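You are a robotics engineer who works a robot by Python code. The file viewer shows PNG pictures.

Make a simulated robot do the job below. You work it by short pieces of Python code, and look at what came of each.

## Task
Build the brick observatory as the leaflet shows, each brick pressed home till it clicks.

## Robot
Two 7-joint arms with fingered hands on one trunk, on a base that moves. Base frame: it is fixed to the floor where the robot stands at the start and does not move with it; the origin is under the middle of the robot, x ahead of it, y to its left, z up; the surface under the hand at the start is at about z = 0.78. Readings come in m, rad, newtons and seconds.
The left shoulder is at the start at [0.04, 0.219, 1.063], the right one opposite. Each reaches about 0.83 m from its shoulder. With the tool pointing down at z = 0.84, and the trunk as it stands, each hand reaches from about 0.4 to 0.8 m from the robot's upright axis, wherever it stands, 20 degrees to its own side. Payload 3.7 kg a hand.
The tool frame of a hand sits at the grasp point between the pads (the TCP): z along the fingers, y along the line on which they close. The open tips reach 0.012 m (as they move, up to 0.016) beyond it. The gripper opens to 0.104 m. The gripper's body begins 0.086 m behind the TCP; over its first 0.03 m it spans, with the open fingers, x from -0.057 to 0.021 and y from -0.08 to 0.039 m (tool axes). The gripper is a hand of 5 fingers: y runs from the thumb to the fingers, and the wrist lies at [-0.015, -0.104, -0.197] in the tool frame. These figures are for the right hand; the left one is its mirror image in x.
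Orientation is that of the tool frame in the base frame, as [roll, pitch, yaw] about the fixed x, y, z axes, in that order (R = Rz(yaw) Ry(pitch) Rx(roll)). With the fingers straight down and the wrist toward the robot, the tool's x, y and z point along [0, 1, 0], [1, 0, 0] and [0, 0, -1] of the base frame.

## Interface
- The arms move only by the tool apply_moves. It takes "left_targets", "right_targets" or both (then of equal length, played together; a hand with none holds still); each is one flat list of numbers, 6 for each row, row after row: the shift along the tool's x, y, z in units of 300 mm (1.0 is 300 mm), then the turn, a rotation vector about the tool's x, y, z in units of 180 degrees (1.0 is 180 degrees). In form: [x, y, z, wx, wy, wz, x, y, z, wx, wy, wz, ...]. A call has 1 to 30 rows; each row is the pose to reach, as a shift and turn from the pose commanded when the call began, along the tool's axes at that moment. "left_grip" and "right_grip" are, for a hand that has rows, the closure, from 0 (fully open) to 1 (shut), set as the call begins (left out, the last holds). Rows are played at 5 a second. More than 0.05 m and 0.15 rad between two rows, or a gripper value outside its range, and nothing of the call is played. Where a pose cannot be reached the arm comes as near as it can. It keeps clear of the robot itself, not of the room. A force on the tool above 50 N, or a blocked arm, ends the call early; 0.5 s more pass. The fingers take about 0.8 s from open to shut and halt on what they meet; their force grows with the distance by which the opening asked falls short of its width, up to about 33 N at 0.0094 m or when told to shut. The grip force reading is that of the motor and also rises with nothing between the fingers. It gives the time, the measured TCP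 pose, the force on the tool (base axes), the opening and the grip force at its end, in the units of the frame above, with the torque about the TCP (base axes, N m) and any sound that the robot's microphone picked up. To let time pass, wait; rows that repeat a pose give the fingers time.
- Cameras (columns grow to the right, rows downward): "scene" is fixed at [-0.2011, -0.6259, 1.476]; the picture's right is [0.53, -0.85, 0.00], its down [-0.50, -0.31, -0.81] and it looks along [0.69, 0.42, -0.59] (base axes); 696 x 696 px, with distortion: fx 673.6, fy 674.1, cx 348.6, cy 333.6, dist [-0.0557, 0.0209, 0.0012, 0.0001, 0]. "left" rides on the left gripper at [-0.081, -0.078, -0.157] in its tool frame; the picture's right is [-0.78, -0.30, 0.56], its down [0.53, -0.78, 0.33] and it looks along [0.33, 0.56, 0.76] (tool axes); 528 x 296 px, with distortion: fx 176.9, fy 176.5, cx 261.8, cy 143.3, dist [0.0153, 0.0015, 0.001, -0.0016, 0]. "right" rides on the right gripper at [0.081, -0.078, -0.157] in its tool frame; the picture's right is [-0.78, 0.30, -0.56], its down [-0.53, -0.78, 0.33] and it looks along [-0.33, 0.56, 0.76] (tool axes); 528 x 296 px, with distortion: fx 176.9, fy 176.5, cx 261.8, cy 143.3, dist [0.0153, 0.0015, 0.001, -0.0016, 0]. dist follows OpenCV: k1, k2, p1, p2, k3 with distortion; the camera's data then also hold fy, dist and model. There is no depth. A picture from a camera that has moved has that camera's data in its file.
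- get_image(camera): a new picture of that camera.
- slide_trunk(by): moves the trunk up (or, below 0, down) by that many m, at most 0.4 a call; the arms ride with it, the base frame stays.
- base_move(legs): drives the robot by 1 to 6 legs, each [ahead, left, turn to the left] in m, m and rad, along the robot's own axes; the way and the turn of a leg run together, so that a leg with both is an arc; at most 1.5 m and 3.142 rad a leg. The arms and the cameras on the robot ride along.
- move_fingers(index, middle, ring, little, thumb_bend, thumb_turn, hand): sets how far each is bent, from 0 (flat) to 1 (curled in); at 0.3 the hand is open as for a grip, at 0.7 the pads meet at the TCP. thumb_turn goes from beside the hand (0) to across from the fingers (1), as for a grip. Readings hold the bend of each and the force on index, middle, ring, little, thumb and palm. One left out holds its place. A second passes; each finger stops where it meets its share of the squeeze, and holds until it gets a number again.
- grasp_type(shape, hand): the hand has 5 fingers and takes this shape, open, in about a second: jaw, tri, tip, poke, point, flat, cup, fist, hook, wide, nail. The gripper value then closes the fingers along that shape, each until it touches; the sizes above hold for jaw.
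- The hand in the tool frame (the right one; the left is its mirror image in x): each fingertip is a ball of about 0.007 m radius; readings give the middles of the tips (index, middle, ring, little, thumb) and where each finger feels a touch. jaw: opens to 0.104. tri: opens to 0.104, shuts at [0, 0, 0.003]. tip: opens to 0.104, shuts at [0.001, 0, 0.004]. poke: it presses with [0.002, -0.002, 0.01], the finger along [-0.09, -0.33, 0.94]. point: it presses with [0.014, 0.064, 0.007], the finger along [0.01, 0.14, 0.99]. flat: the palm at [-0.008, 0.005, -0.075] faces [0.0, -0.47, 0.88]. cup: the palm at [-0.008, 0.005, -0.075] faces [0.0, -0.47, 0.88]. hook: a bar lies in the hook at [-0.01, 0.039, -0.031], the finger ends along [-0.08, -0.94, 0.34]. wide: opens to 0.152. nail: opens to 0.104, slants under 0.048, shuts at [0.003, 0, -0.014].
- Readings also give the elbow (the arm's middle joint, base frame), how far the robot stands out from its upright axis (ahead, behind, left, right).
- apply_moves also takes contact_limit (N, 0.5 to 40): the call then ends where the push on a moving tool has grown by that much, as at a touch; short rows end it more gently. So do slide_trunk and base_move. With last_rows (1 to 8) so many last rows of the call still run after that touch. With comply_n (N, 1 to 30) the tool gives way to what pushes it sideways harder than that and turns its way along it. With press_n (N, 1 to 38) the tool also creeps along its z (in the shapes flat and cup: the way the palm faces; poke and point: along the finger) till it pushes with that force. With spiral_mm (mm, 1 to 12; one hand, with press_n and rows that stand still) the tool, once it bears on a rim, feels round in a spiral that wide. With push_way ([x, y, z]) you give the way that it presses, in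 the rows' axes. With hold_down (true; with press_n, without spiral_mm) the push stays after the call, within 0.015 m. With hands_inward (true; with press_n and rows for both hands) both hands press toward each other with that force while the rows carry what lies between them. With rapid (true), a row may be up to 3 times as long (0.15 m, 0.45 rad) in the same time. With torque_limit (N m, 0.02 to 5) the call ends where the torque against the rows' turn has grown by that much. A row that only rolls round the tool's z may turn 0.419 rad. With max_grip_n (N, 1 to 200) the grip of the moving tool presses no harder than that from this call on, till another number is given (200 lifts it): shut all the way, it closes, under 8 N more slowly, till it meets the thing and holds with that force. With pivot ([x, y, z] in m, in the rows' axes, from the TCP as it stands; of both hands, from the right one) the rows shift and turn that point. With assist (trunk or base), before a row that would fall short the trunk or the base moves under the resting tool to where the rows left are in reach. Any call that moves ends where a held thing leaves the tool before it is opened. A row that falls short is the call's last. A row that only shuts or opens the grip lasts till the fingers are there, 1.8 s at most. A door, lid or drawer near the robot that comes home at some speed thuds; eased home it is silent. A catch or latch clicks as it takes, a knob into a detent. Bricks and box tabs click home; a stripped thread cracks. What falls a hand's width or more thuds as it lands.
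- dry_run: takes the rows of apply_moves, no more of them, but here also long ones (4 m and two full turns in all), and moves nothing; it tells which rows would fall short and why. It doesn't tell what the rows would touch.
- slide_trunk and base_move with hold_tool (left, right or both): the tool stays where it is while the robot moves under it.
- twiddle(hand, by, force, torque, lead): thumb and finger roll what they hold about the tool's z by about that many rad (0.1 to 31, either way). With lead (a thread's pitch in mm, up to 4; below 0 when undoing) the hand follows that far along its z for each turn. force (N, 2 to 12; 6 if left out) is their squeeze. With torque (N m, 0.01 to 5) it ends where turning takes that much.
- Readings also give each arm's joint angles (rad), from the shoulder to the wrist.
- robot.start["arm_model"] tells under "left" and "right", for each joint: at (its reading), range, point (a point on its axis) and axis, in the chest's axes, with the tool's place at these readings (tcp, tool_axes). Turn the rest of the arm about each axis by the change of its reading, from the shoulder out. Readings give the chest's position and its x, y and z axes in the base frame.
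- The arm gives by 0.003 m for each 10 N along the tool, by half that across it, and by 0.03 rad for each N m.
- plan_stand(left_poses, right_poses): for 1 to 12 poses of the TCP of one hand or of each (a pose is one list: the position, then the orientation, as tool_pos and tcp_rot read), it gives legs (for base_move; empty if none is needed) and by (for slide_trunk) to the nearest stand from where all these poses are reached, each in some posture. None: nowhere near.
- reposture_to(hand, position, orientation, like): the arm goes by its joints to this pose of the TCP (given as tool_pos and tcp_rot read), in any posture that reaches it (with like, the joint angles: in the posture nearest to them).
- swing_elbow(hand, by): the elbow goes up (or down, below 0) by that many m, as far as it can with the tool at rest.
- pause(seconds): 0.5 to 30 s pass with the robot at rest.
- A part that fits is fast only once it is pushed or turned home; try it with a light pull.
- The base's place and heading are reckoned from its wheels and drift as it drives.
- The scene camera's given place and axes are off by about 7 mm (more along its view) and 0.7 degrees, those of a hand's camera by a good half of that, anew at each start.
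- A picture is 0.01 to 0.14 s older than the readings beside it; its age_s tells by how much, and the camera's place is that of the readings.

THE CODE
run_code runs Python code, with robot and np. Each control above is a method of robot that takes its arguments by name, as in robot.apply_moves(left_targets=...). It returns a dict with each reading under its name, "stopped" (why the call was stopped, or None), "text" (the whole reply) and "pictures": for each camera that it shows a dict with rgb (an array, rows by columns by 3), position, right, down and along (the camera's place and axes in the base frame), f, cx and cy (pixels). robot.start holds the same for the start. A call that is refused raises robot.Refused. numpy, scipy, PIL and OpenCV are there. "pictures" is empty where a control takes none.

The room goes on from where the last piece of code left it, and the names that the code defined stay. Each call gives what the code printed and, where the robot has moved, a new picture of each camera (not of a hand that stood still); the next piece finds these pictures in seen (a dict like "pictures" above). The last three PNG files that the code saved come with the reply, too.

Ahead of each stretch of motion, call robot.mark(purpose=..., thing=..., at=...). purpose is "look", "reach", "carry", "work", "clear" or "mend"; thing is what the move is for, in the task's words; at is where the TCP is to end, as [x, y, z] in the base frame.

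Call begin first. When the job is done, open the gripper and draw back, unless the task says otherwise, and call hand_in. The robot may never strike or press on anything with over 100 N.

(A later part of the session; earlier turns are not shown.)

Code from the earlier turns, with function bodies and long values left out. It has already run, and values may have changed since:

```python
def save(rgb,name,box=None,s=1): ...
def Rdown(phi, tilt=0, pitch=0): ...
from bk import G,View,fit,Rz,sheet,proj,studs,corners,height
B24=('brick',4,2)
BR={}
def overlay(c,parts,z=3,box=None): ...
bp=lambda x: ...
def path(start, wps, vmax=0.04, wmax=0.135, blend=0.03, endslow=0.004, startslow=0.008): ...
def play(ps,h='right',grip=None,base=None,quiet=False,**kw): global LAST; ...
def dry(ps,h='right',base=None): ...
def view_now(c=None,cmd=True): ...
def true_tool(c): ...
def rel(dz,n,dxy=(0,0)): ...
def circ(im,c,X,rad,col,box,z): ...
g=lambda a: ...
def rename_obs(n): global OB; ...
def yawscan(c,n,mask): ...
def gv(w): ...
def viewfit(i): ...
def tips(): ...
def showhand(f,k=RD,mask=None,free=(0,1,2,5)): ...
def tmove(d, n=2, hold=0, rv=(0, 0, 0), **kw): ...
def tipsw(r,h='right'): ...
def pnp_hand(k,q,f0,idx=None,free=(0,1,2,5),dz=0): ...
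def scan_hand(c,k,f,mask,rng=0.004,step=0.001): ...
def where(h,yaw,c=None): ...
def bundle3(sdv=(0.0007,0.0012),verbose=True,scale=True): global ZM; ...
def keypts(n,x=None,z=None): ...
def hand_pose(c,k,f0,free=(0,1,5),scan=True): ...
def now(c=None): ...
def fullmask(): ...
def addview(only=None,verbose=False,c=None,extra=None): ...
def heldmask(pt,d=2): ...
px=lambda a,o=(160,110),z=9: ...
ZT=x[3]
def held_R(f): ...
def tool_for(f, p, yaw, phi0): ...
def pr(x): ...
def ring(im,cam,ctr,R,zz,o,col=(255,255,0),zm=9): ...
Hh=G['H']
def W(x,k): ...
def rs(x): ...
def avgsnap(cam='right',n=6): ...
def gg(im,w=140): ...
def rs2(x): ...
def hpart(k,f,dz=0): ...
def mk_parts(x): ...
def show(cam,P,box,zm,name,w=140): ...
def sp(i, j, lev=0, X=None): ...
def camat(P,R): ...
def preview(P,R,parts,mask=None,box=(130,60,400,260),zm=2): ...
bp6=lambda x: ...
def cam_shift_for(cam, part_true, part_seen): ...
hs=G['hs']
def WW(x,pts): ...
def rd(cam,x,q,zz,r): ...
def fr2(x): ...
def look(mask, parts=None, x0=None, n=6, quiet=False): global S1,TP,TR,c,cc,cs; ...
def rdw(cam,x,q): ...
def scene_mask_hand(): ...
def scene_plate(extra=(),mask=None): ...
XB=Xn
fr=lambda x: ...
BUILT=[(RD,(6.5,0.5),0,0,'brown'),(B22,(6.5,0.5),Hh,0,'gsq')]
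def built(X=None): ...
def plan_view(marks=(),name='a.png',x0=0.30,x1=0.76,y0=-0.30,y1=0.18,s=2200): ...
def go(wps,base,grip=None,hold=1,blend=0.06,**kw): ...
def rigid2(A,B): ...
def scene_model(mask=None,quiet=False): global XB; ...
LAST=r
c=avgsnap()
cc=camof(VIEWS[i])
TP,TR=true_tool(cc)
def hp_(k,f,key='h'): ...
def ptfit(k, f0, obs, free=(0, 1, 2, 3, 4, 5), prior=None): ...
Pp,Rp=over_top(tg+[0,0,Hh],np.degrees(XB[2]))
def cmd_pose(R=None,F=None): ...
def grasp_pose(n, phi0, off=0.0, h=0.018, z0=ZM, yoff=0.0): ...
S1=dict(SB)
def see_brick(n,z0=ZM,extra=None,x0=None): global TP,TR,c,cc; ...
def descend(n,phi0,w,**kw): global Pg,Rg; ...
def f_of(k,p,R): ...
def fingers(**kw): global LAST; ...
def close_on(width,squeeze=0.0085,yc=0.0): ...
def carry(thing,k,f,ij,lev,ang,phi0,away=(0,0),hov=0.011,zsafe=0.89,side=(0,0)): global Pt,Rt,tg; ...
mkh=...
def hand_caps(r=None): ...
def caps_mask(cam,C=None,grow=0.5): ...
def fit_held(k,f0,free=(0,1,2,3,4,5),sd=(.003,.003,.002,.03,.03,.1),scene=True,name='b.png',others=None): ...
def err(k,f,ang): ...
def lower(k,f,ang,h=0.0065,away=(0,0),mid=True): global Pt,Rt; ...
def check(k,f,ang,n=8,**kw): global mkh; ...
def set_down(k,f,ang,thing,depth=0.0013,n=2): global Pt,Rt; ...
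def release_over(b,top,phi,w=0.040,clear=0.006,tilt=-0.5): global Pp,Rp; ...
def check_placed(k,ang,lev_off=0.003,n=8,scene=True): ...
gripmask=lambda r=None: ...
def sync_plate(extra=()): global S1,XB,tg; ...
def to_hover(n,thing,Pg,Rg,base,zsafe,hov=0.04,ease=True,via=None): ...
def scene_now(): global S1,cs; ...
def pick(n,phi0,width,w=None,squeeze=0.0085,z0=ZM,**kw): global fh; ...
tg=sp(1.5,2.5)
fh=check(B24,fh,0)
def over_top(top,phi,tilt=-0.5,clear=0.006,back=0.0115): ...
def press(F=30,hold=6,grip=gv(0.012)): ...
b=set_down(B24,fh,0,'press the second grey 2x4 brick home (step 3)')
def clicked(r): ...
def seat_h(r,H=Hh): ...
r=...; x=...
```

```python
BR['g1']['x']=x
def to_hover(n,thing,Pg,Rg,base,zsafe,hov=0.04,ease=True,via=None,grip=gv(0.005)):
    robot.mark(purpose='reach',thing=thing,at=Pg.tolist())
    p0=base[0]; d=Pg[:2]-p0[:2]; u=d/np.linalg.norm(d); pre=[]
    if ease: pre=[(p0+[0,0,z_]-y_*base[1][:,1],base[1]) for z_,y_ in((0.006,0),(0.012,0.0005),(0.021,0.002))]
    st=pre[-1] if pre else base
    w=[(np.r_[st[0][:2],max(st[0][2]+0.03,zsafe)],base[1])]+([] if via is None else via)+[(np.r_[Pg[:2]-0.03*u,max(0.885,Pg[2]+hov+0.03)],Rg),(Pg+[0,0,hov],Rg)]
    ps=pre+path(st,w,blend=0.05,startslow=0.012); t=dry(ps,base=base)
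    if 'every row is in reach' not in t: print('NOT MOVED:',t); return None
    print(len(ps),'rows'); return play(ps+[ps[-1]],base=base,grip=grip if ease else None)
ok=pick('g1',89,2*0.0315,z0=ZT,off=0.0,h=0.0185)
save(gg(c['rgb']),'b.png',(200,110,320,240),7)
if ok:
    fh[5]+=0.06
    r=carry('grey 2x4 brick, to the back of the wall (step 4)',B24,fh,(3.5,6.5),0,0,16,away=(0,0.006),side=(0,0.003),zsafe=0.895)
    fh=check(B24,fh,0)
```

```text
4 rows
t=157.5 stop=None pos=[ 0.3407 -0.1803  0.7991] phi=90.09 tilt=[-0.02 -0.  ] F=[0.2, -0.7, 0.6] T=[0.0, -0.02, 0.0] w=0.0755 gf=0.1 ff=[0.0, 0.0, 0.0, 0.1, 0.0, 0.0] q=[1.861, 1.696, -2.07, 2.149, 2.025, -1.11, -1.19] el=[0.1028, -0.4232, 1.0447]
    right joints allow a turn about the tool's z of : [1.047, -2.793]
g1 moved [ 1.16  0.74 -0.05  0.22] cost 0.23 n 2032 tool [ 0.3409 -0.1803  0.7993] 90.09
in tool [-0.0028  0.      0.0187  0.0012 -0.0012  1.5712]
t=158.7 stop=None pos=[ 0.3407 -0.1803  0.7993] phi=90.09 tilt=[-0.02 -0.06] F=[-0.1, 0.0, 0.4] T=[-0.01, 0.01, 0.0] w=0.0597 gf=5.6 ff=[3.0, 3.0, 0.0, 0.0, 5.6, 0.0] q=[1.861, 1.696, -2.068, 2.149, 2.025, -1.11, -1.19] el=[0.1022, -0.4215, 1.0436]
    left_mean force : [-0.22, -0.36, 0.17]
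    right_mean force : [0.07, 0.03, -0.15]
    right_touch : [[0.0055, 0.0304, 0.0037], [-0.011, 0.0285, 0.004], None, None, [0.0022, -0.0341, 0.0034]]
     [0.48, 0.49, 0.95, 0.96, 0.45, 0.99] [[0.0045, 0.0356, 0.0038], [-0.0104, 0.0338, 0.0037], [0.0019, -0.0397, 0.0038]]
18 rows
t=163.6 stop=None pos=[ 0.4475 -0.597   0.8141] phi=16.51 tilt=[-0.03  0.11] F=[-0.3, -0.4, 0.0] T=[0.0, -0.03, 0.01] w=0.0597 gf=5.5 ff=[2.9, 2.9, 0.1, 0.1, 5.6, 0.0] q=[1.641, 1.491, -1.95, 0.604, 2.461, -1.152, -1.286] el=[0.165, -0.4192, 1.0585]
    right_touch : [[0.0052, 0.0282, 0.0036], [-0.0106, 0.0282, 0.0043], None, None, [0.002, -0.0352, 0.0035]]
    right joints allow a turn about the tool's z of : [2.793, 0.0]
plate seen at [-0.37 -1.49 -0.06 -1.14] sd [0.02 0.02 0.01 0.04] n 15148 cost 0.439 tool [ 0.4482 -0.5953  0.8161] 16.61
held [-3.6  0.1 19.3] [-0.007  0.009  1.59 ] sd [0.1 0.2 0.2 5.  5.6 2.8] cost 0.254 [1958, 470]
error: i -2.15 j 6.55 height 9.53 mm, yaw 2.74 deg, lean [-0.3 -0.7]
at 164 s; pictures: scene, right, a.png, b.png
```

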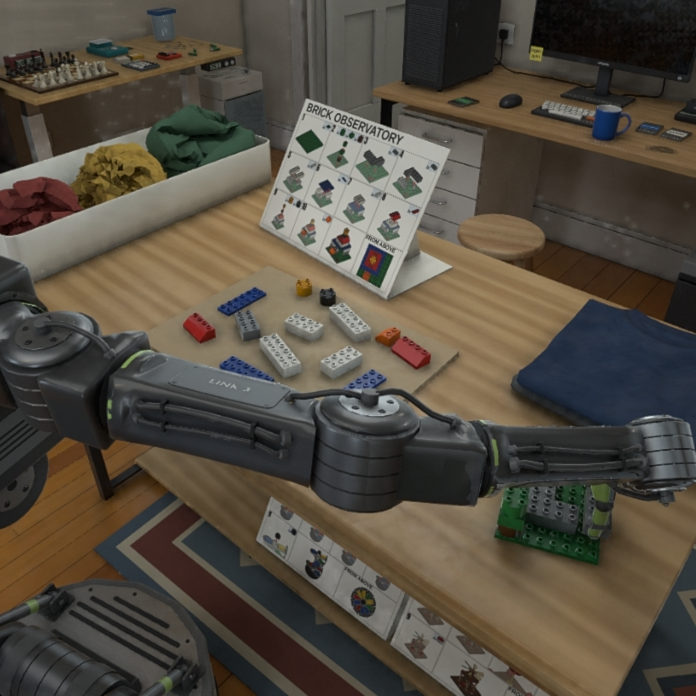

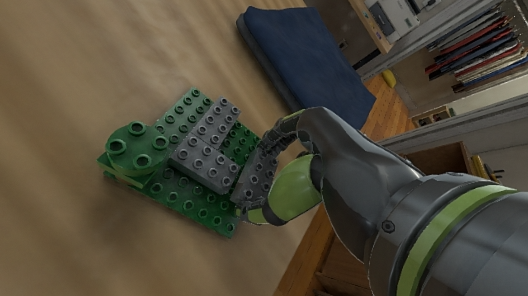

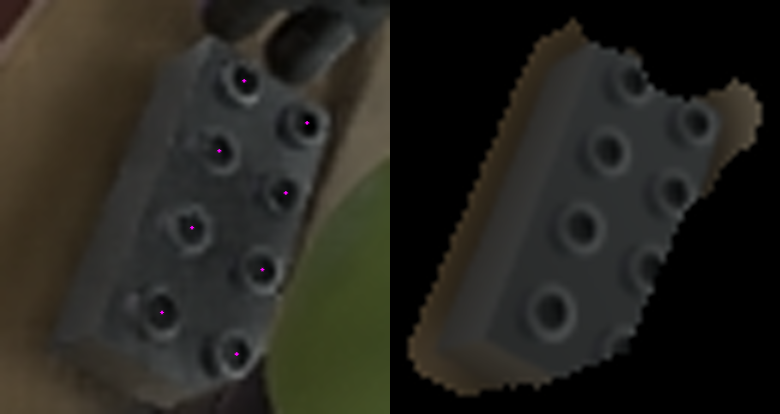

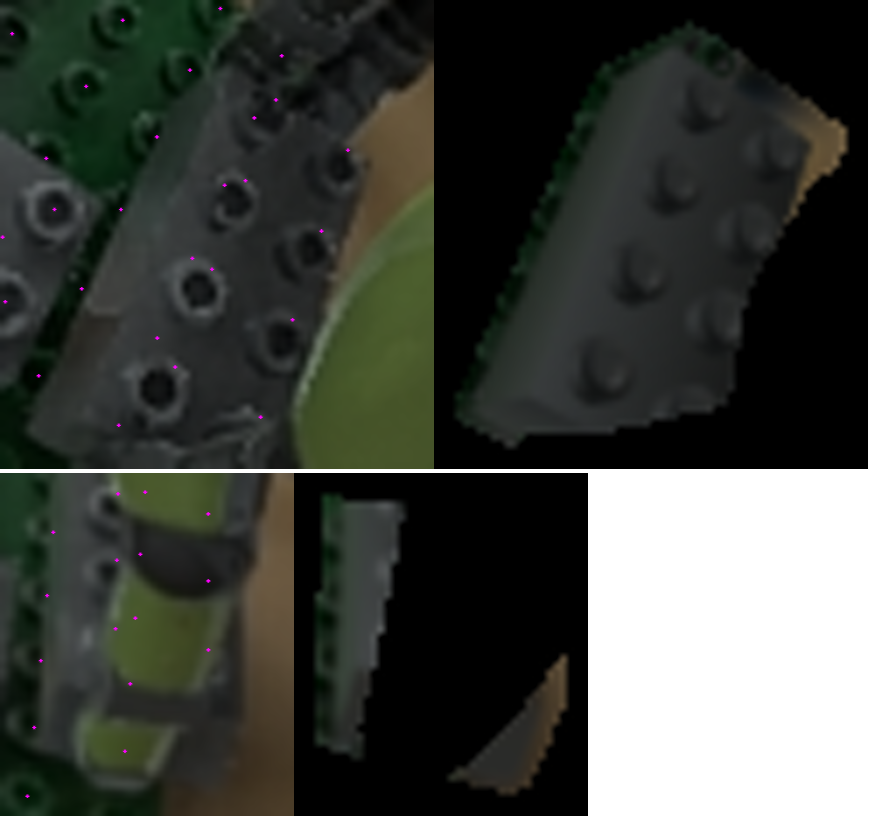

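```python
def from_touch(f):
    T=LAST.get('right_touch'); f=f.copy()
    if T and T[0] is not None and T[1] is not None and T[4] is not None: f[1]=((T[0][1]+T[1][1])/2+T[4][1])/2-0.0005
    return f
def check(k,f,ang,n=8,first=False,**kw):
    global mkh
    if first: f=from_touch(f)
    mkh=fullmask()|heldmask((k,f[:3],held_R(f)),2); look(mkh,built,n=n); f=fit_held(k,f,**kw); err(k,f,ang); return f
fh=check(B24,fh,0,first=True)
```

```text
plate seen at [-0.36 -1.49 -0.06 -1.15] sd [0.02 0.02 0.01 0.04] n 15139 cost 0.422 tool [ 0.4482 -0.5953  0.8161] 16.6
held [-3.5 -3.8 19.4] [-0.002 -0.021  1.601] sd [0.1 0.1 0.2 3.3 3.7 1.8] cost 0.183 [1919, 540]
error: i 1.79 j 6.74 height 9.47 mm, yaw 2.07 deg, lean [-0.5  1. ]
at 164 s; pictures: b.png
```

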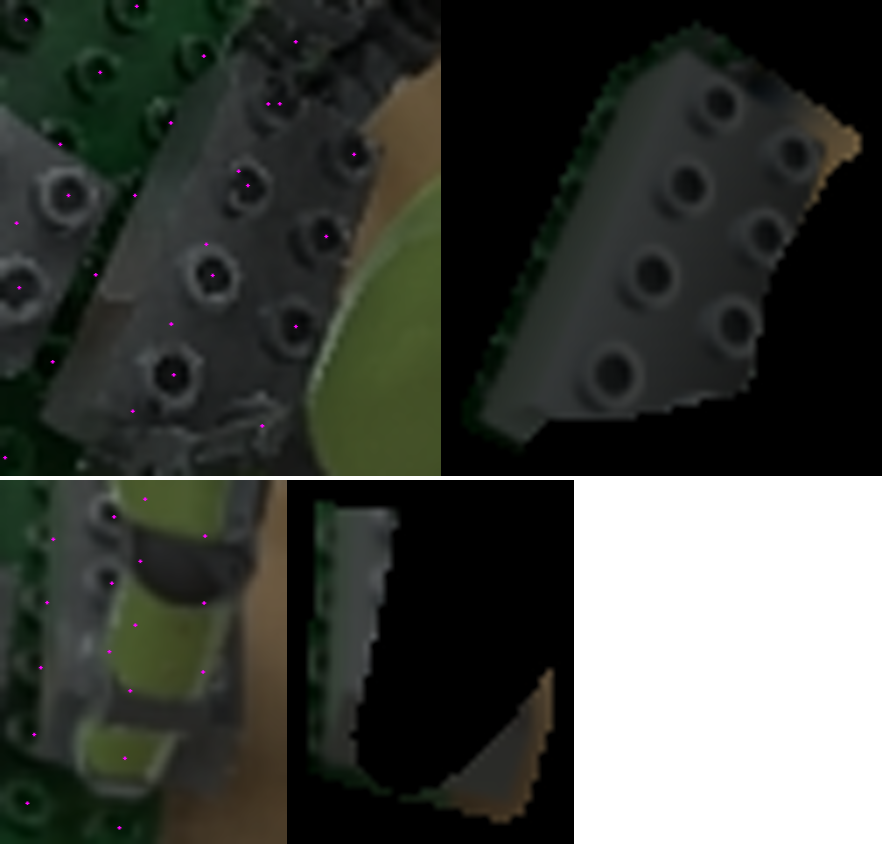

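```python
P=built()+[hp_(B24,fh)]
cs=avgsnap('scene',20); S1['rgb']=cs['rgb']
c2=dict(S1); c2['rgb']=gg(S1['rgb'],120); save(overlay(c2,P[-1:]+P[-3:-1],14,(555,478,625,540)),'c.png')
```

```text
at 164 s; pictures: c.png
```

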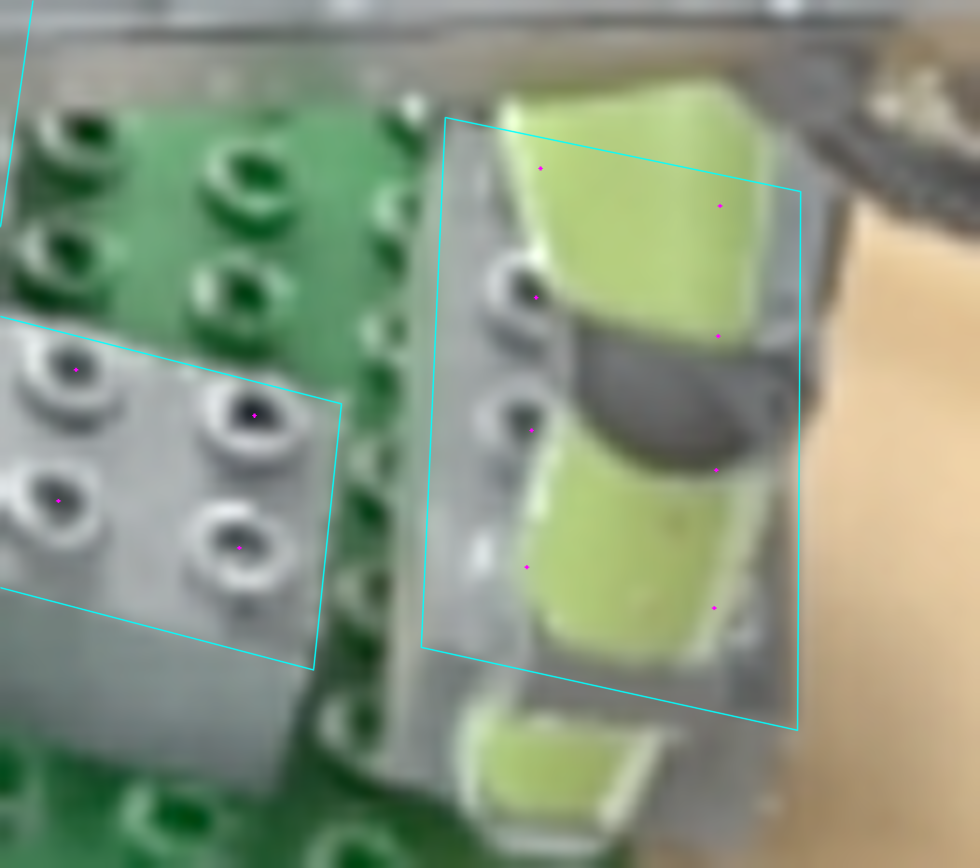

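```python
fh[:3]=[-0.0032,-0.0041,0.0186]; fh[3:5]=[0,-0.01]
tg=sp(3.5,6.5)+Rz(XB[2])@[0,-0.0004,0]
r=lower(B24,fh,0,h=0.0068,away=(0,0.0015))
tg=sp(3.5,6.5)
look(mkh,built,n=8); err(B24,fh,0); f=fit_held(B24,fh); err(B24,f,0)
```

```text
2 rows
t=164.4 stop=None pos=[ 0.4484 -0.5902  0.8133] phi=14.11 tilt=[-0.03  0.23] F=[0.2, 0.5, 0.4] T=[0.0, 0.01, 0.01] w=0.0597 gf=5.6 ff=[2.8, 2.8, 0.1, 0.0, 5.6, 0.0] q=[1.667, 1.536, -1.939, 0.714, 2.388, -1.091, -1.194] el=[0.1525, -0.4204, 1.0573]
    right_touch : [[0.006, 0.0284, 0.0038], [-0.0105, 0.0297, 0.0033], None, None, [0.0027, -0.035, 0.0028]]
    right joints allow a turn about the tool's z of : [2.793, -0.175]
plate seen at [ 0.17 -0.94 -0.1  -0.19] sd [0.02 0.02 0.01 0.04] n 14693 cost 0.399 tool [ 0.4487 -0.5891  0.8138] 14.29
error: i 0.34 j 0.28 height 7.96 mm, yaw -0.24 deg, lean [-0.2  0.3]
held [-3.5 -3.8 19.2] [-0.005 -0.024  1.596] sd [0.1 0.1 0.2 3.2 4.2 2.3] cost 0.153 [1926, 480]
error: i 0.07 j 0.55 height 7.37 mm, yaw 0.07 deg, lean [-0.7  1. ]
at 164 s; pictures: scene, right, b.png
```

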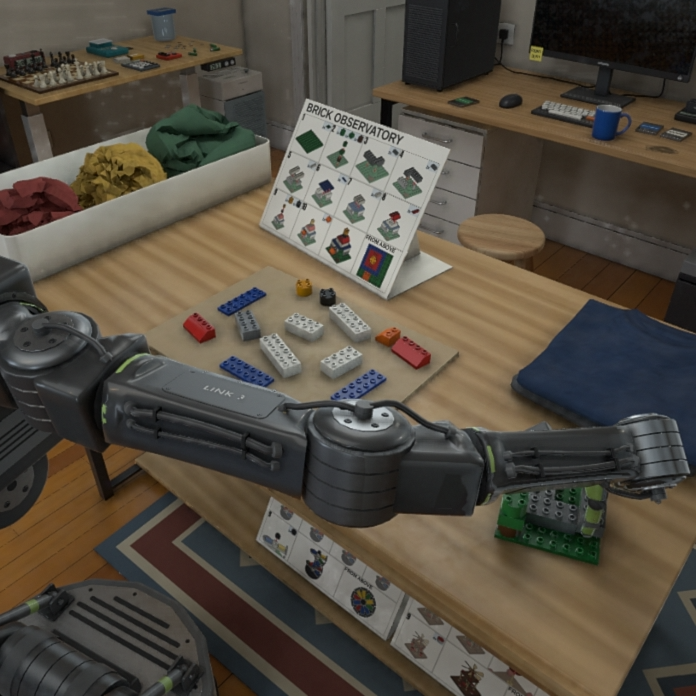

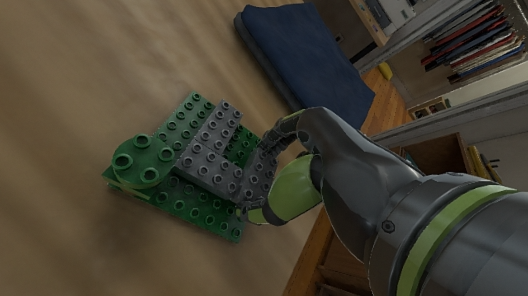

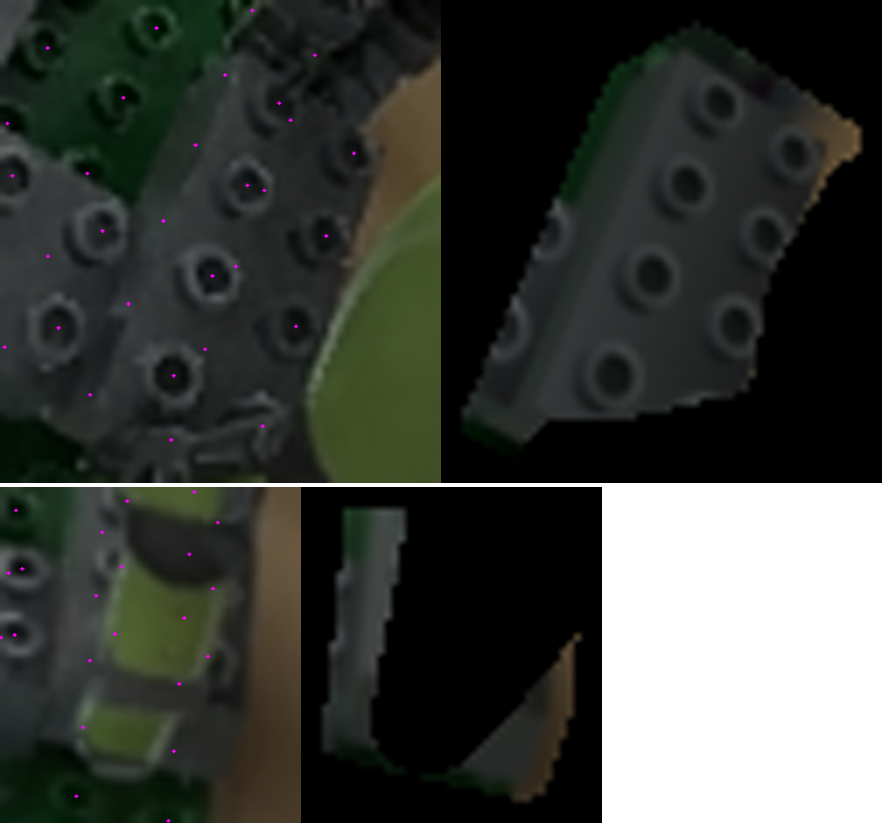

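```python
fh=(fh+f)/2
b=set_down(B24,fh,0,'press the third grey 2x4 brick home (step 4)')
r=release_over(b,tg+[0,0,Hh],np.degrees(XB[2]),w=0.074)
sync_plate([(B24,tg,Rz(XB[2]),'h')]); f=check_placed(B24,0); print((Pp-TP)*1000)
```

```text
t=165.2 stop=None pos=[ 0.4486 -0.5896  0.8087] phi=14.34 tilt=[0.26 1.32] F=[0.3, 0.3, 2.8] T=[-0.05, 0.04, 0.01] w=0.0599 gf=5.3 ff=[2.8, 2.9, 0.1, 0.0, 5.8, 0.1] q=[1.63, 1.506, -1.953, 0.658, 2.452, -1.108, -1.223] el=[0.1609, -0.4192, 1.0543]
    right_touch : [[0.0065, 0.0289, 0.0039], [-0.01, 0.0277, 0.0042], None, None, [0.0022, -0.0348, 0.0031]]
    right joints allow a turn about the tool's z of : [2.793, -0.175]
t=166.5 stop=None pos=[ 0.4343 -0.5953  0.8274] phi=12.73 tilt=[ 0.15 -0.23] F=[-0.6, 0.3, 0.4] T=[0.0, -0.02, -0.03] w=0.0759 gf=0.0 ff=[0.1, 0.0, 0.1, 0.0, 0.0, 0.0] q=[1.719, 1.602, -1.878, 0.785, 2.25, -1.11, -1.117] el=[0.1317, -0.4219, 1.0578]
    right joints allow a turn about the tool's z of : [2.793, -0.175]
scene: plate moved by [ 1.06 -0.55  0.02] cost 0.228 4150 total [ 19.1 -30.2  -2.5]
plate seen at [-0.77 -0.8   0.05 -0.4 ] sd [0.03 0.02 0.02 0.05] n 11973 cost 0.367 tool [ 0.4347 -0.5948  0.8279] 12.64
held [-1.1 12.3 37.3] [-0.     0.004  1.571] sd [0.1 0.1 0.2 3.  4.1 2.1] cost 0.144 [1996, 418]
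error: i 0.03 j 0.03 height 3.37 mm, yaw -0.15 deg, lean [0.1 0.1]
[-0.1205 -0.4925  0.3588]
at 167 s; pictures: scene, right, b.png
```

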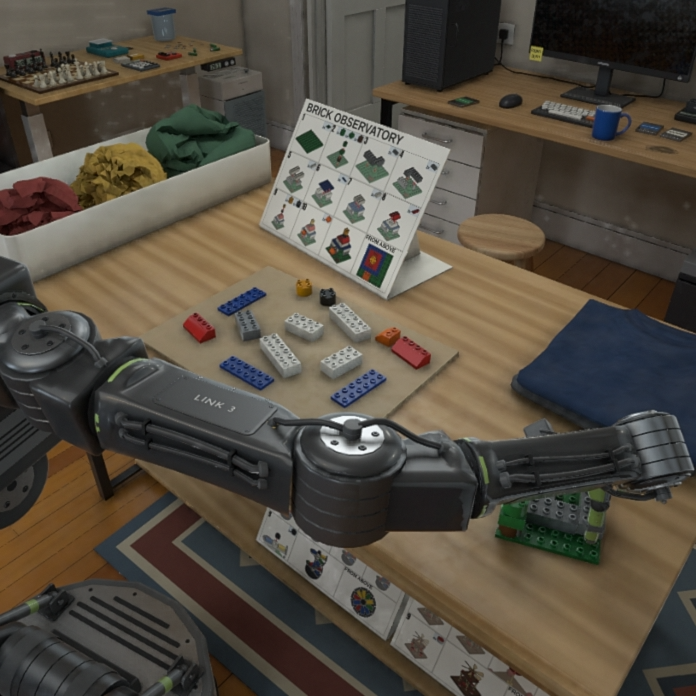

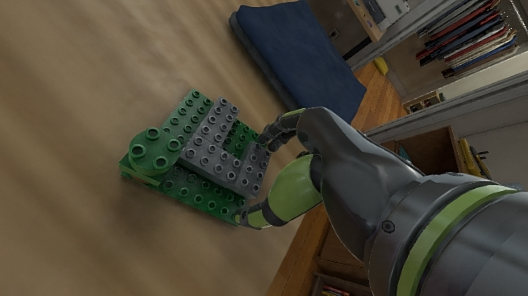

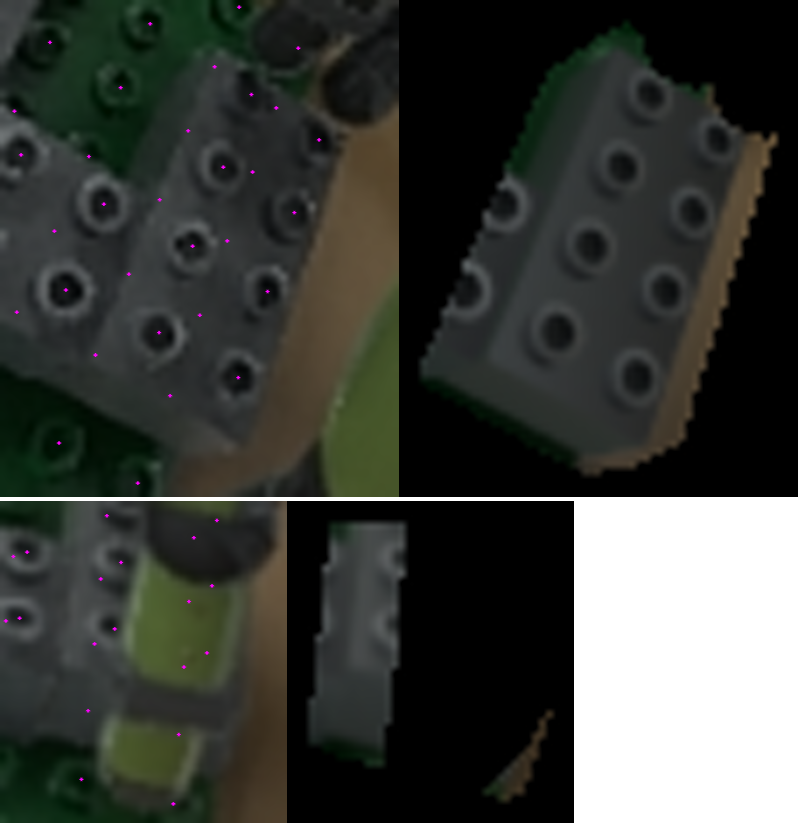

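```python
e=TR.T@(tg-TP); print(e)
r=tmove([e[0],e[1]-0.0205,0],n=1,hold=6,press_n=30,grip=gv(0.030)); print([r['right_fingertips'][i] for i in(0,1,4)])
look(fullmask()|heldmask((B24,TR.T@(tg-TP),TR.T@Rz(XB[2])),2),built,n=3); print(seat_h(r),TR.T@(tg-TP))
```

```text
[-0.001   0.0123  0.0407]
t=168.4 stop=None pos=[ 0.4267 -0.5986  0.8201] phi=12.68 tilt=[-0.78 -0.57] F=[-1.5, -1.9, 15.1] T=[0.04, -0.29, -0.04] w=0.0287 gf=0.0 ff=[7.5, 10.4, 0.1, 0.1, 0.1, 0.1] q=[1.691, 1.613, -1.904, 0.777, 2.321, -1.082, -1.168] el=[0.1272, -0.4232, 1.0559]
    left_mean force : [0.06, -0.03, -0.06]
    right_mean force : [-0.02, -0.52, 4.59]
    right_touch : [[0.0079, 0.0219, 0.0081], [-0.0097, 0.0224, 0.0081], None, None, None]
    right joints allow a turn about the tool's z of : [2.793, -0.175]
[[0.0086, 0.0199, 0.0029], [-0.0086, 0.0198, 0.0016], [0.0006, -0.0226, 0.0028]]
plate seen at [-0.95 -1.35  0.01 -0.66] sd [0.03 0.02 0.02 0.04] n 11723 cost 0.353 tool [ 0.4281 -0.5974  0.8211] 12.61
[np.float64(3.0), np.float64(3.2)] [0.0003 0.0187 0.0342]
at 168 s; pictures: scene, right
```

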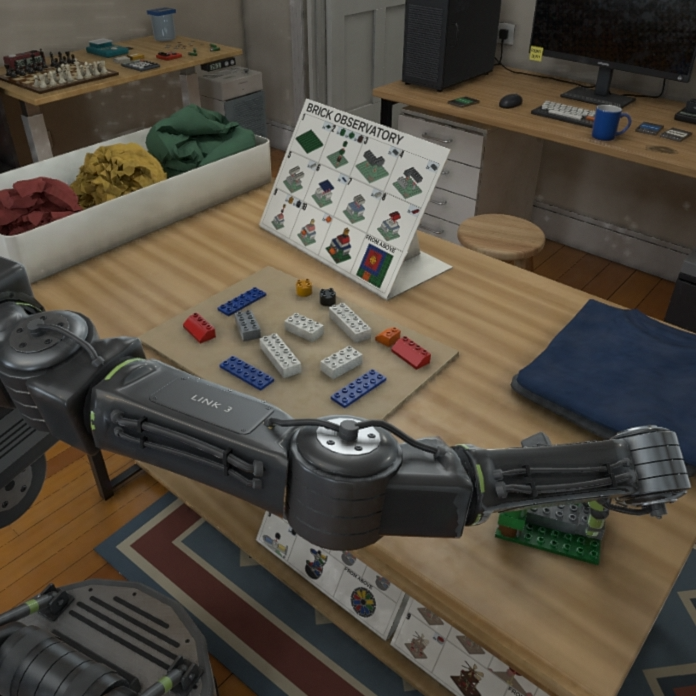

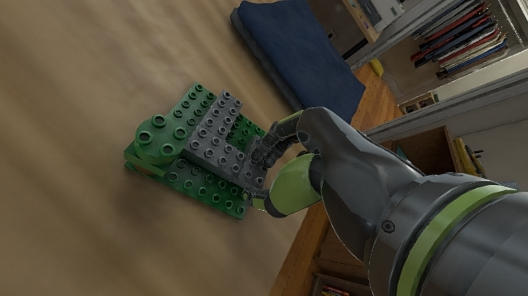

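```python
r=tmove([0,0,0],n=1,hold=3,press_n=30); print([r['right_fingertips'][i] for i in(0,1,4)])
look(fullmask()|heldmask((B24,TR.T@(tg-TP),TR.T@Rz(XB[2])),2),built,n=3); print(seat_h(r),TR.T@(tg-TP))
```

```text
t=169.7 stop=None pos=[ 0.426 -0.599  0.817] phi=12.35 tilt=[-1.81 -0.69] F=[-6.5, -2.8, 28.7] T=[0.07, -0.64, 0.01] w=0.0287 gf=0.1 ff=[14.5, 16.8, 0.1, 0.0, 0.0, 0.1] q=[1.674, 1.607, -1.925, 0.763, 2.381, -1.063, -1.199] el=[0.1278, -0.422, 1.0562]
    left_mean force : [-0.35, -0.06, -0.23]
    right_mean force : [-4.09, -2.39, 23.98]
    right_touch : [[0.0079, 0.0232, 0.0078], [-0.0093, 0.0232, 0.0083], None, None, None]
    right joints allow a turn about the tool's z of : [2.793, -0.175]
    heard : click
[[0.0085, 0.0209, 0.0044], [-0.0091, 0.0209, 0.003], [0.0006, -0.0226, 0.0028]]
plate seen at [-1.31 -1.69 -0.07 -0.44] sd [0.03 0.02 0.02 0.04] n 11849 cost 0.364 tool [ 0.4274 -0.5978  0.8182] 12.4
[np.float64(0.8), np.float64(0.5)] [0.0006 0.019  0.0316]
at 170 s; pictures: scene
```

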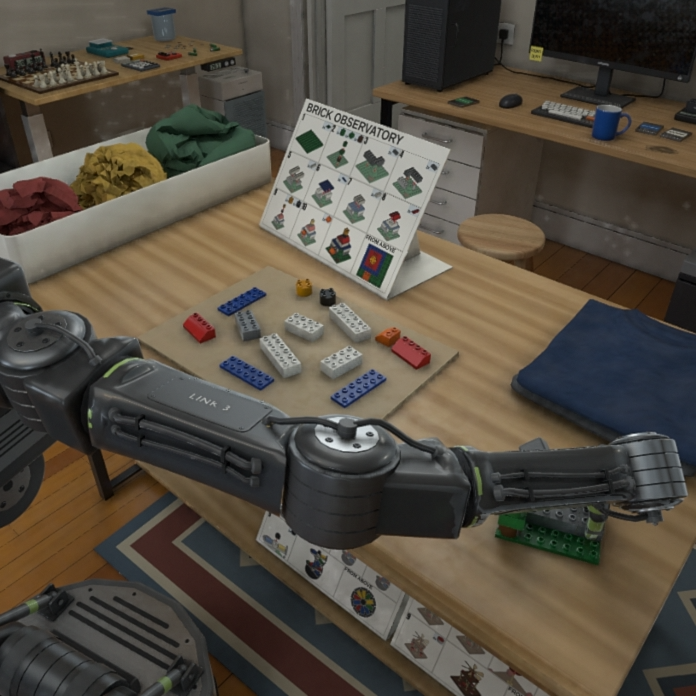

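```python
BUILT.append((B24,(3.5,6.5),0,0,'gC'))
Pg,Rg=grasp_pose('g2',-37,off=-0.012,h=0.018)
plan_view([(Pg,Rg,0.042)],'b.png',x0=0.44,x1=0.68,y0=-0.07,y1=0.17,s=2500)
r=to_hover('g2','grey 2x4 brick',Pg,Rg,cmd_pose(Rp),0.885,grip=gv(0.022))
if r and not r['stopped']: scene_now(); x=see_brick('g2')
```

```text
25 rows
t=175.9 stop=None pos=[0.5416 0.054  0.8419] phi=-37.17 tilt=[0.21 0.  ] F=[-0.6, 0.8, -0.5] T=[-0.02, 0.02, -0.01] w=0.0211 gf=0.0 ff=[0.0, 0.0, 0.0, 0.0, 0.0, 0.1] q=[1.609, 0.405, -1.696, 1.77, 1.03, -1.785, 2.082] el=[0.3982, -0.185, 1.0766]
    right joints allow a turn about the tool's z of : [1.396, -4.363]
scene: plate moved by [-3.21 -0.47 -0.54] cost 0.304 9898 -> total from start [ 15.9 -30.7  -3. ]
g2 moved [-1.55  0.55 -0.24  0.35] cost 0.138 n 1235 tool [0.5419 0.0533 0.843 ] -37.12
at 176 s; pictures: scene, right, left, b.png, c.png, a.png
```

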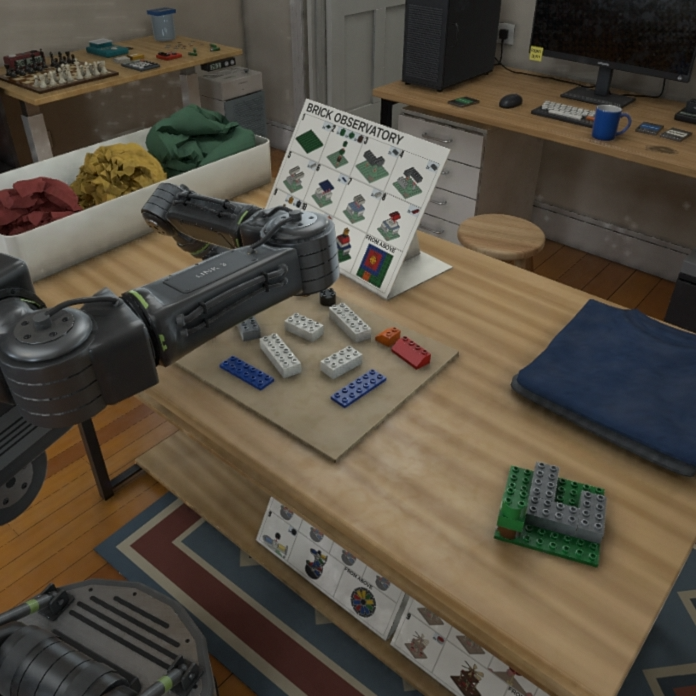

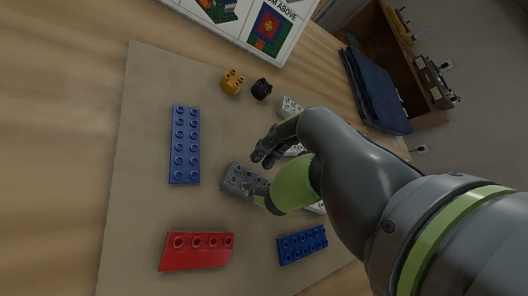

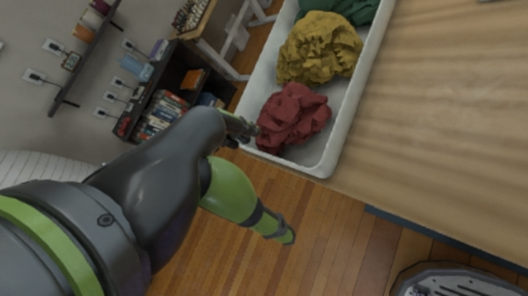

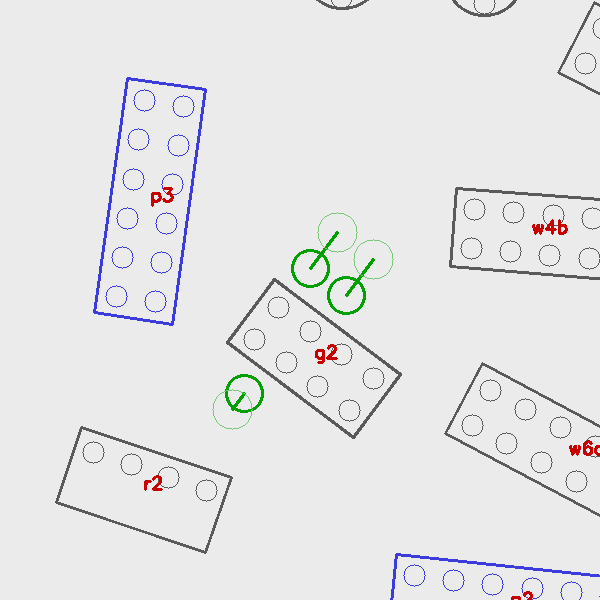

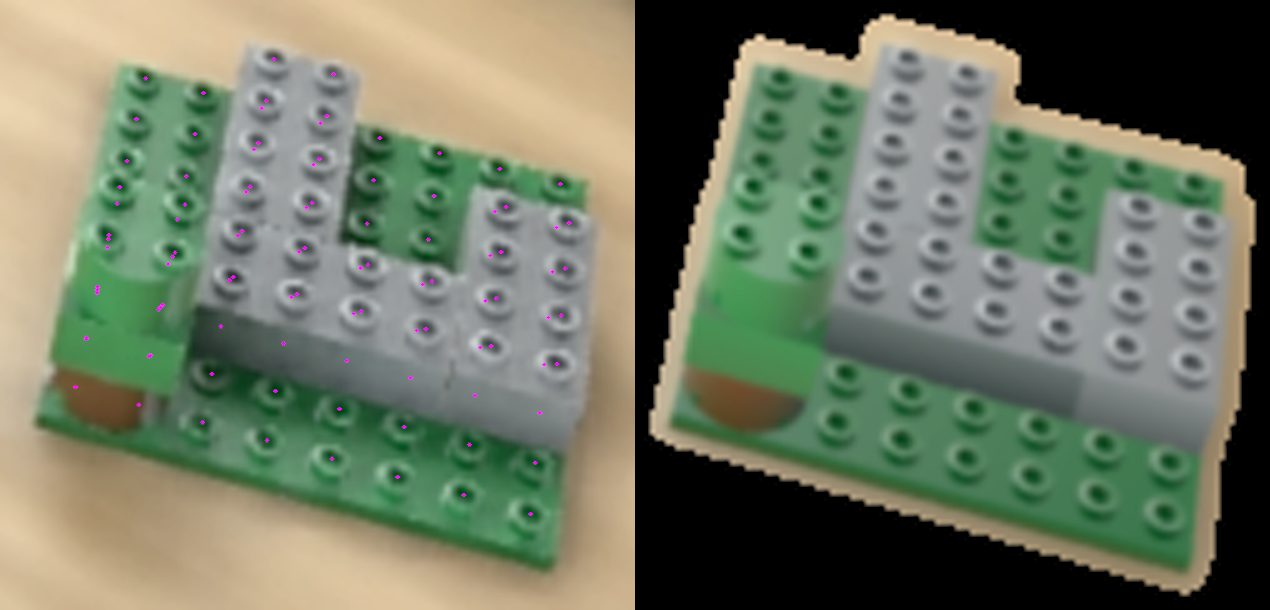

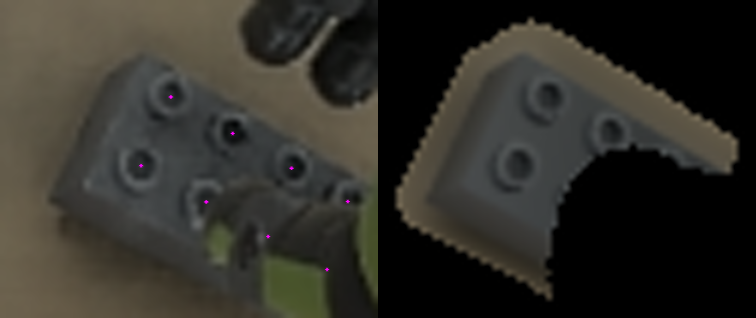

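```python
BR['g2']['x']=x
if pick('g2',-37,0.0315,off=-0.012,h=0.0185):
    fh[5]+=0.07; fh=from_touch(fh)
    r=carry('grey 2x4 brick, to the left of the wall (step 4)',B24,fh,(0.5,5.5),0,np.pi/2,15,away=(-0.003,0.002),hov=0.032,zsafe=0.895)
    fh=check(B24,fh,np.pi/2,first=True)
```

```text
4 rows
t=177.4 stop=None pos=[0.5427 0.0576 0.8027] phi=-37.17 tilt=[ 0.21 -0.11] F=[0.8, 0.5, -0.2] T=[-0.01, 0.03, 0.0] w=0.0413 gf=0.0 ff=[0.1, 0.1, 0.0, 0.1, 0.0, 0.0] q=[1.536, 0.387, -1.731, 1.744, 0.96, -1.744, 2.11] el=[0.3974, -0.1803, 1.0479]
    right joints allow a turn about the tool's z of : [1.222, -4.363]
g2 moved [ 0.23 -0.06  0.02  0.17] cost 0.141 n 1235 tool [0.5426 0.0567 0.8035] -37.15
in tool [-0.0139  0.0013  0.0175 -0.0027  0.0015  3.1414]
t=178.6 stop=None pos=[0.5426 0.0579 0.8032] phi=-37.17 tilt=[0.21 0.  ] F=[-0.2, -0.5, 1.9] T=[0.05, 0.02, 0.03] w=0.0275 gf=7.6 ff=[3.6, 3.8, 0.1, 0.1, 7.5, 0.0] q=[1.536, 0.386, -1.731, 1.744, 0.96, -1.744, 2.11] el=[0.3981, -0.1778, 1.0517]
    left_mean force : [0.1, -0.21, 0.0]
    right_mean force : [-0.02, 0.03, 0.58]
    right_touch : [[0.0054, 0.0185, 0.0047], [-0.0116, 0.0169, 0.0055], None, None, [0.0006, -0.0138, 0.0037]]
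     [0.57, 0.58, 0.95, 0.97, 0.63, 1.0] [[0.0062, 0.023, 0.005], [-0.012, 0.0215, 0.0051], [0.0016, -0.0203, 0.0044]]
22 rows
t=183.5 stop=None pos=[ 0.4862 -0.5604  0.8335] phi=16.51 tilt=[-0.32 -0.06] F=[-0.7, 0.6, 0.4] T=[0.01, 0.0, 0.01] w=0.0275 gf=5.8 ff=[3.2, 3.6, 0.0, 0.0, 6.9, 0.0] q=[1.611, 1.497, -1.765, 0.784, 2.246, -1.094, -1.077] el=[0.1649, -0.4185, 1.0607]
    right_touch : [[0.0064, 0.0169, 0.0045], [-0.011, 0.017, 0.0053], None, None, [-0.0002, -0.0142, 0.0036]]
    right joints allow a turn about the tool's z of : [2.793, -0.175]
plate seen at [-0.62 -0.42 -0.15 -0.96] sd [0.01 0.02 0.01 0.04] n 19371 cost 0.337 tool [ 0.4871 -0.5592  0.8344] 16.63
held [-13.2   0.6  15.9] [-0.02  -0.002  3.143] sd [0.1 0.2 0.2 4.7 3.7 3.2] cost 0.27 [1079, 925]
error: i -4.54 j 4.42 height 31.30 mm, yaw 4.30 deg, lean [-1.5 -0.2]
at 183 s; pictures: scene, right, a.png, b.png
```

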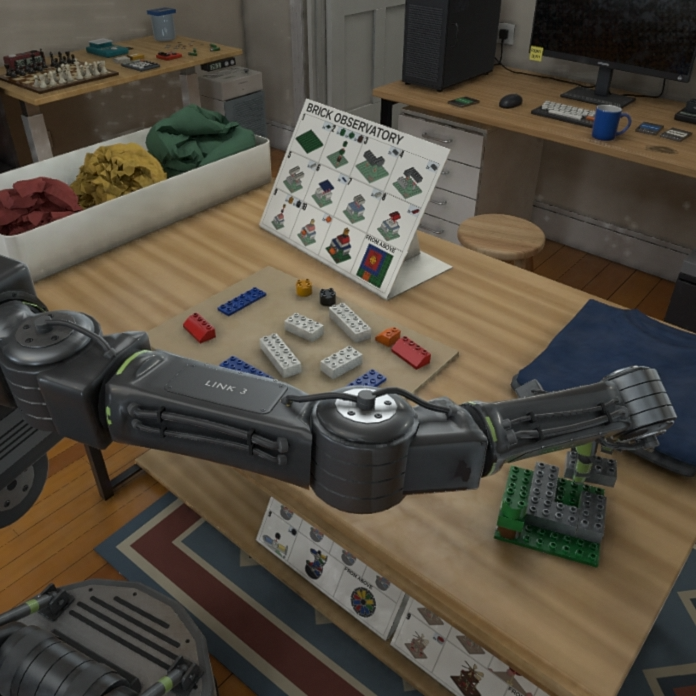

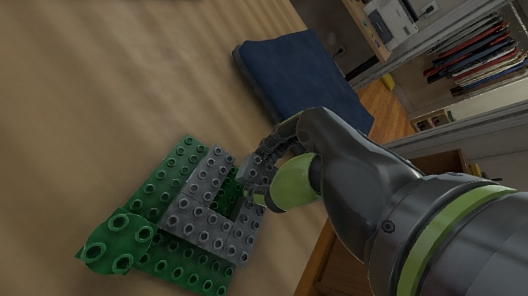

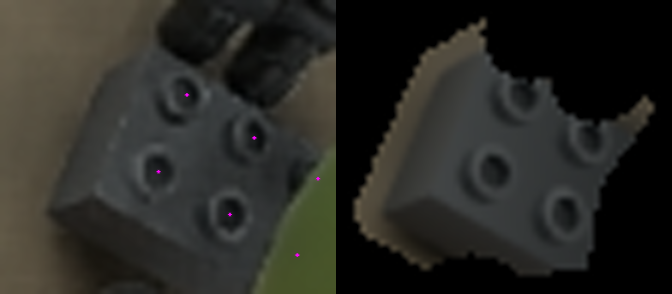

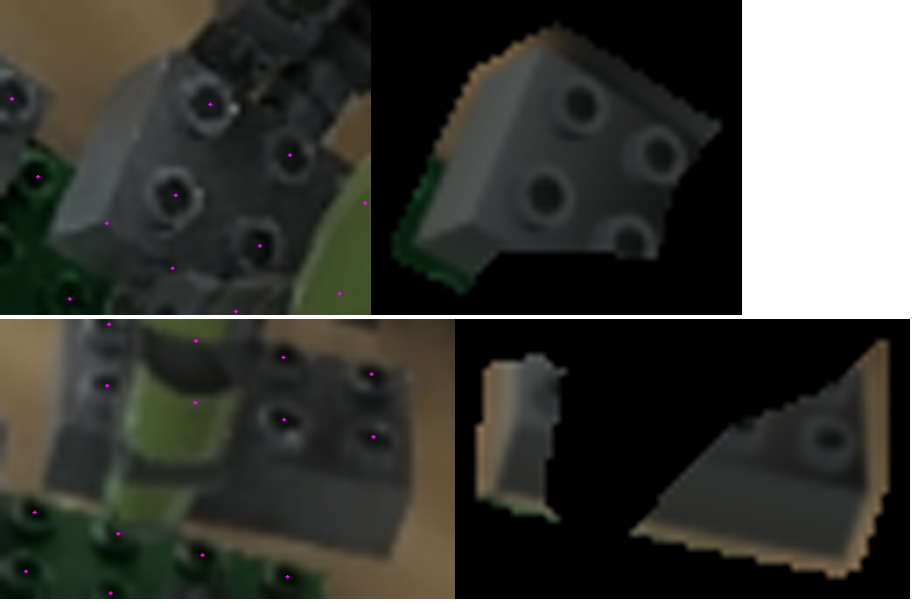

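```python
tg=sp(0.5,5.5)+Rz(XB[2])@[0.0009,-0.0009,0]
Pt,Rt=tool_for(fh,tg,XB[2]+np.pi/2,13); aw=Rz(XB[2])@[0.001,-0.0008,0]
r=go([(Pt+aw+[0,0,0.025],Rt),(Pt+aw*0.5+[0,0,0.013],Rt),(Pt+[0,0,0.007],Rt)],(TP,TR),blend=0.006,startslow=0.004,endslow=0.003)
tg=sp(0.5,5.5)
fh=check(B24,fh,np.pi/2)
```

```text
4 rows
t=185.5 stop=None pos=[ 0.4848 -0.5537  0.8104] phi=12.11 tilt=[1.18 0.29] F=[0.5, -0.4, 0.0] T=[-0.02, 0.03, 0.02] w=0.0275 gf=7.0 ff=[3.3, 3.7, 0.1, 0.1, 7.0, 0.1] q=[1.562, 1.525, -1.789, 0.88, 2.229, -0.984, -0.967] el=[0.1531, -0.4176, 1.061]
    right_touch : [[0.0053, 0.0168, 0.0048], [-0.011, 0.0175, 0.0051], None, None, [0.0002, -0.0144, 0.0038]]
    right joints allow a turn about the tool's z of : [2.793, -0.349]
plate seen at [-0.5   0.78  0.33 -0.73] sd [0.01 0.02 0.01 0.03] n 20227 cost 0.314 tool [ 0.4848 -0.5546  0.8109] 11.77
held [-11.8   0.5  15.4] [-0.026  0.02   3.12 ] sd [0.1 0.2 0.2 4.6 3.8 2.9] cost 0.251 [1143, 1050]
error: i -1.68 j -2.12 height 8.15 mm, yaw 0.75 deg, lean [ 0.  -1.5]
at 185 s; pictures: scene, right, b.png
```

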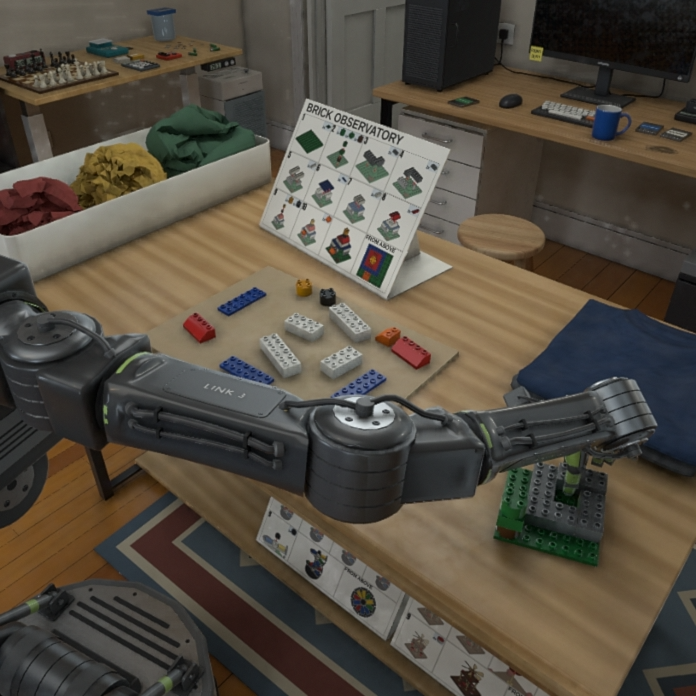

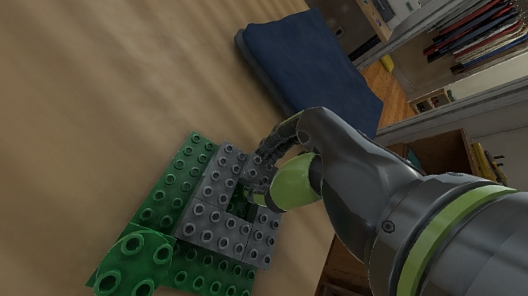

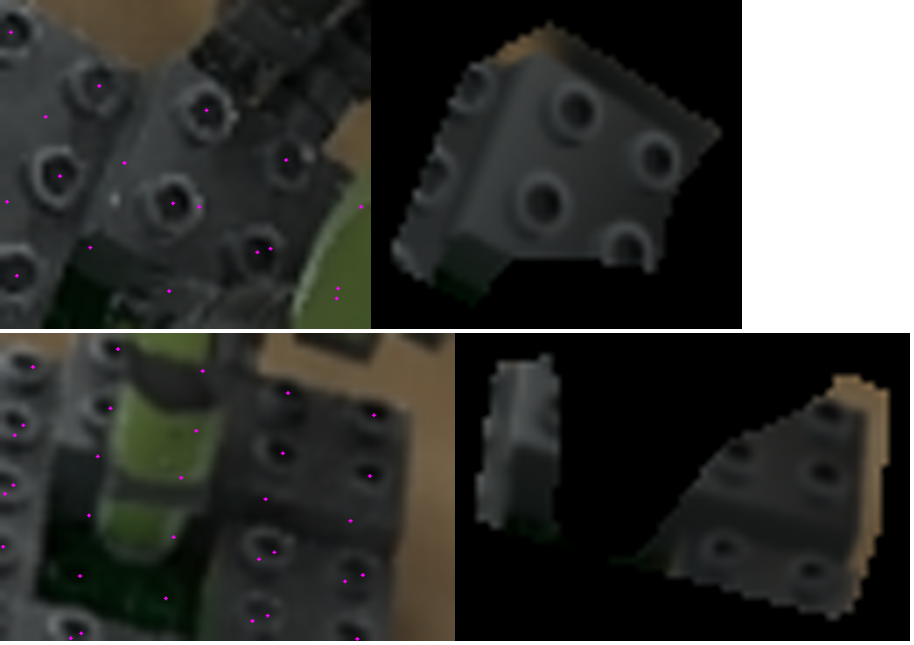

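```python
def check(k,f,ang,n=8,first=False,**kw):
    global mkh,cc,TP,TR
    if first: f=from_touch(f)
    mkh=fullmask()|heldmask((k,f[:3],held_R(f)),2); look(mkh,built,n=n)
    Xo=XB.copy(); sync_plate([hp_(k,f)[:3]+('h',)]); cc=cam_shift_for(cc,bp(XB),bp(Xo)); TP,TR=true_tool(cc)
    f=fit_held(k,f,**kw); err(k,f,ang); return f
fh=check(B24,np.array([-0.0132,0.0006,0.0159,-0.02,0,3.143]),np.pi/2)
```

```text
plate seen at [-0.5   0.78  0.33 -0.73] sd [0.01 0.02 0.01 0.03] n 20227 cost 0.325 tool [ 0.4848 -0.5546  0.8109] 11.77
scene: plate moved by [0.01 1.13 0.36] cost 0.288 8047 total [ 15.9 -29.6  -2.7]
held [-13.4   1.2  16.8] [-0.025  0.001  3.132] sd [0.1 0.2 0.2 4.6 3.5 2.9] cost 0.225 [1105, 1073]
error: i -2.35 j -0.51 height 6.72 mm, yaw 0.08 deg, lean [-0.2 -0.4]
at 185 s; pictures: b.png
```

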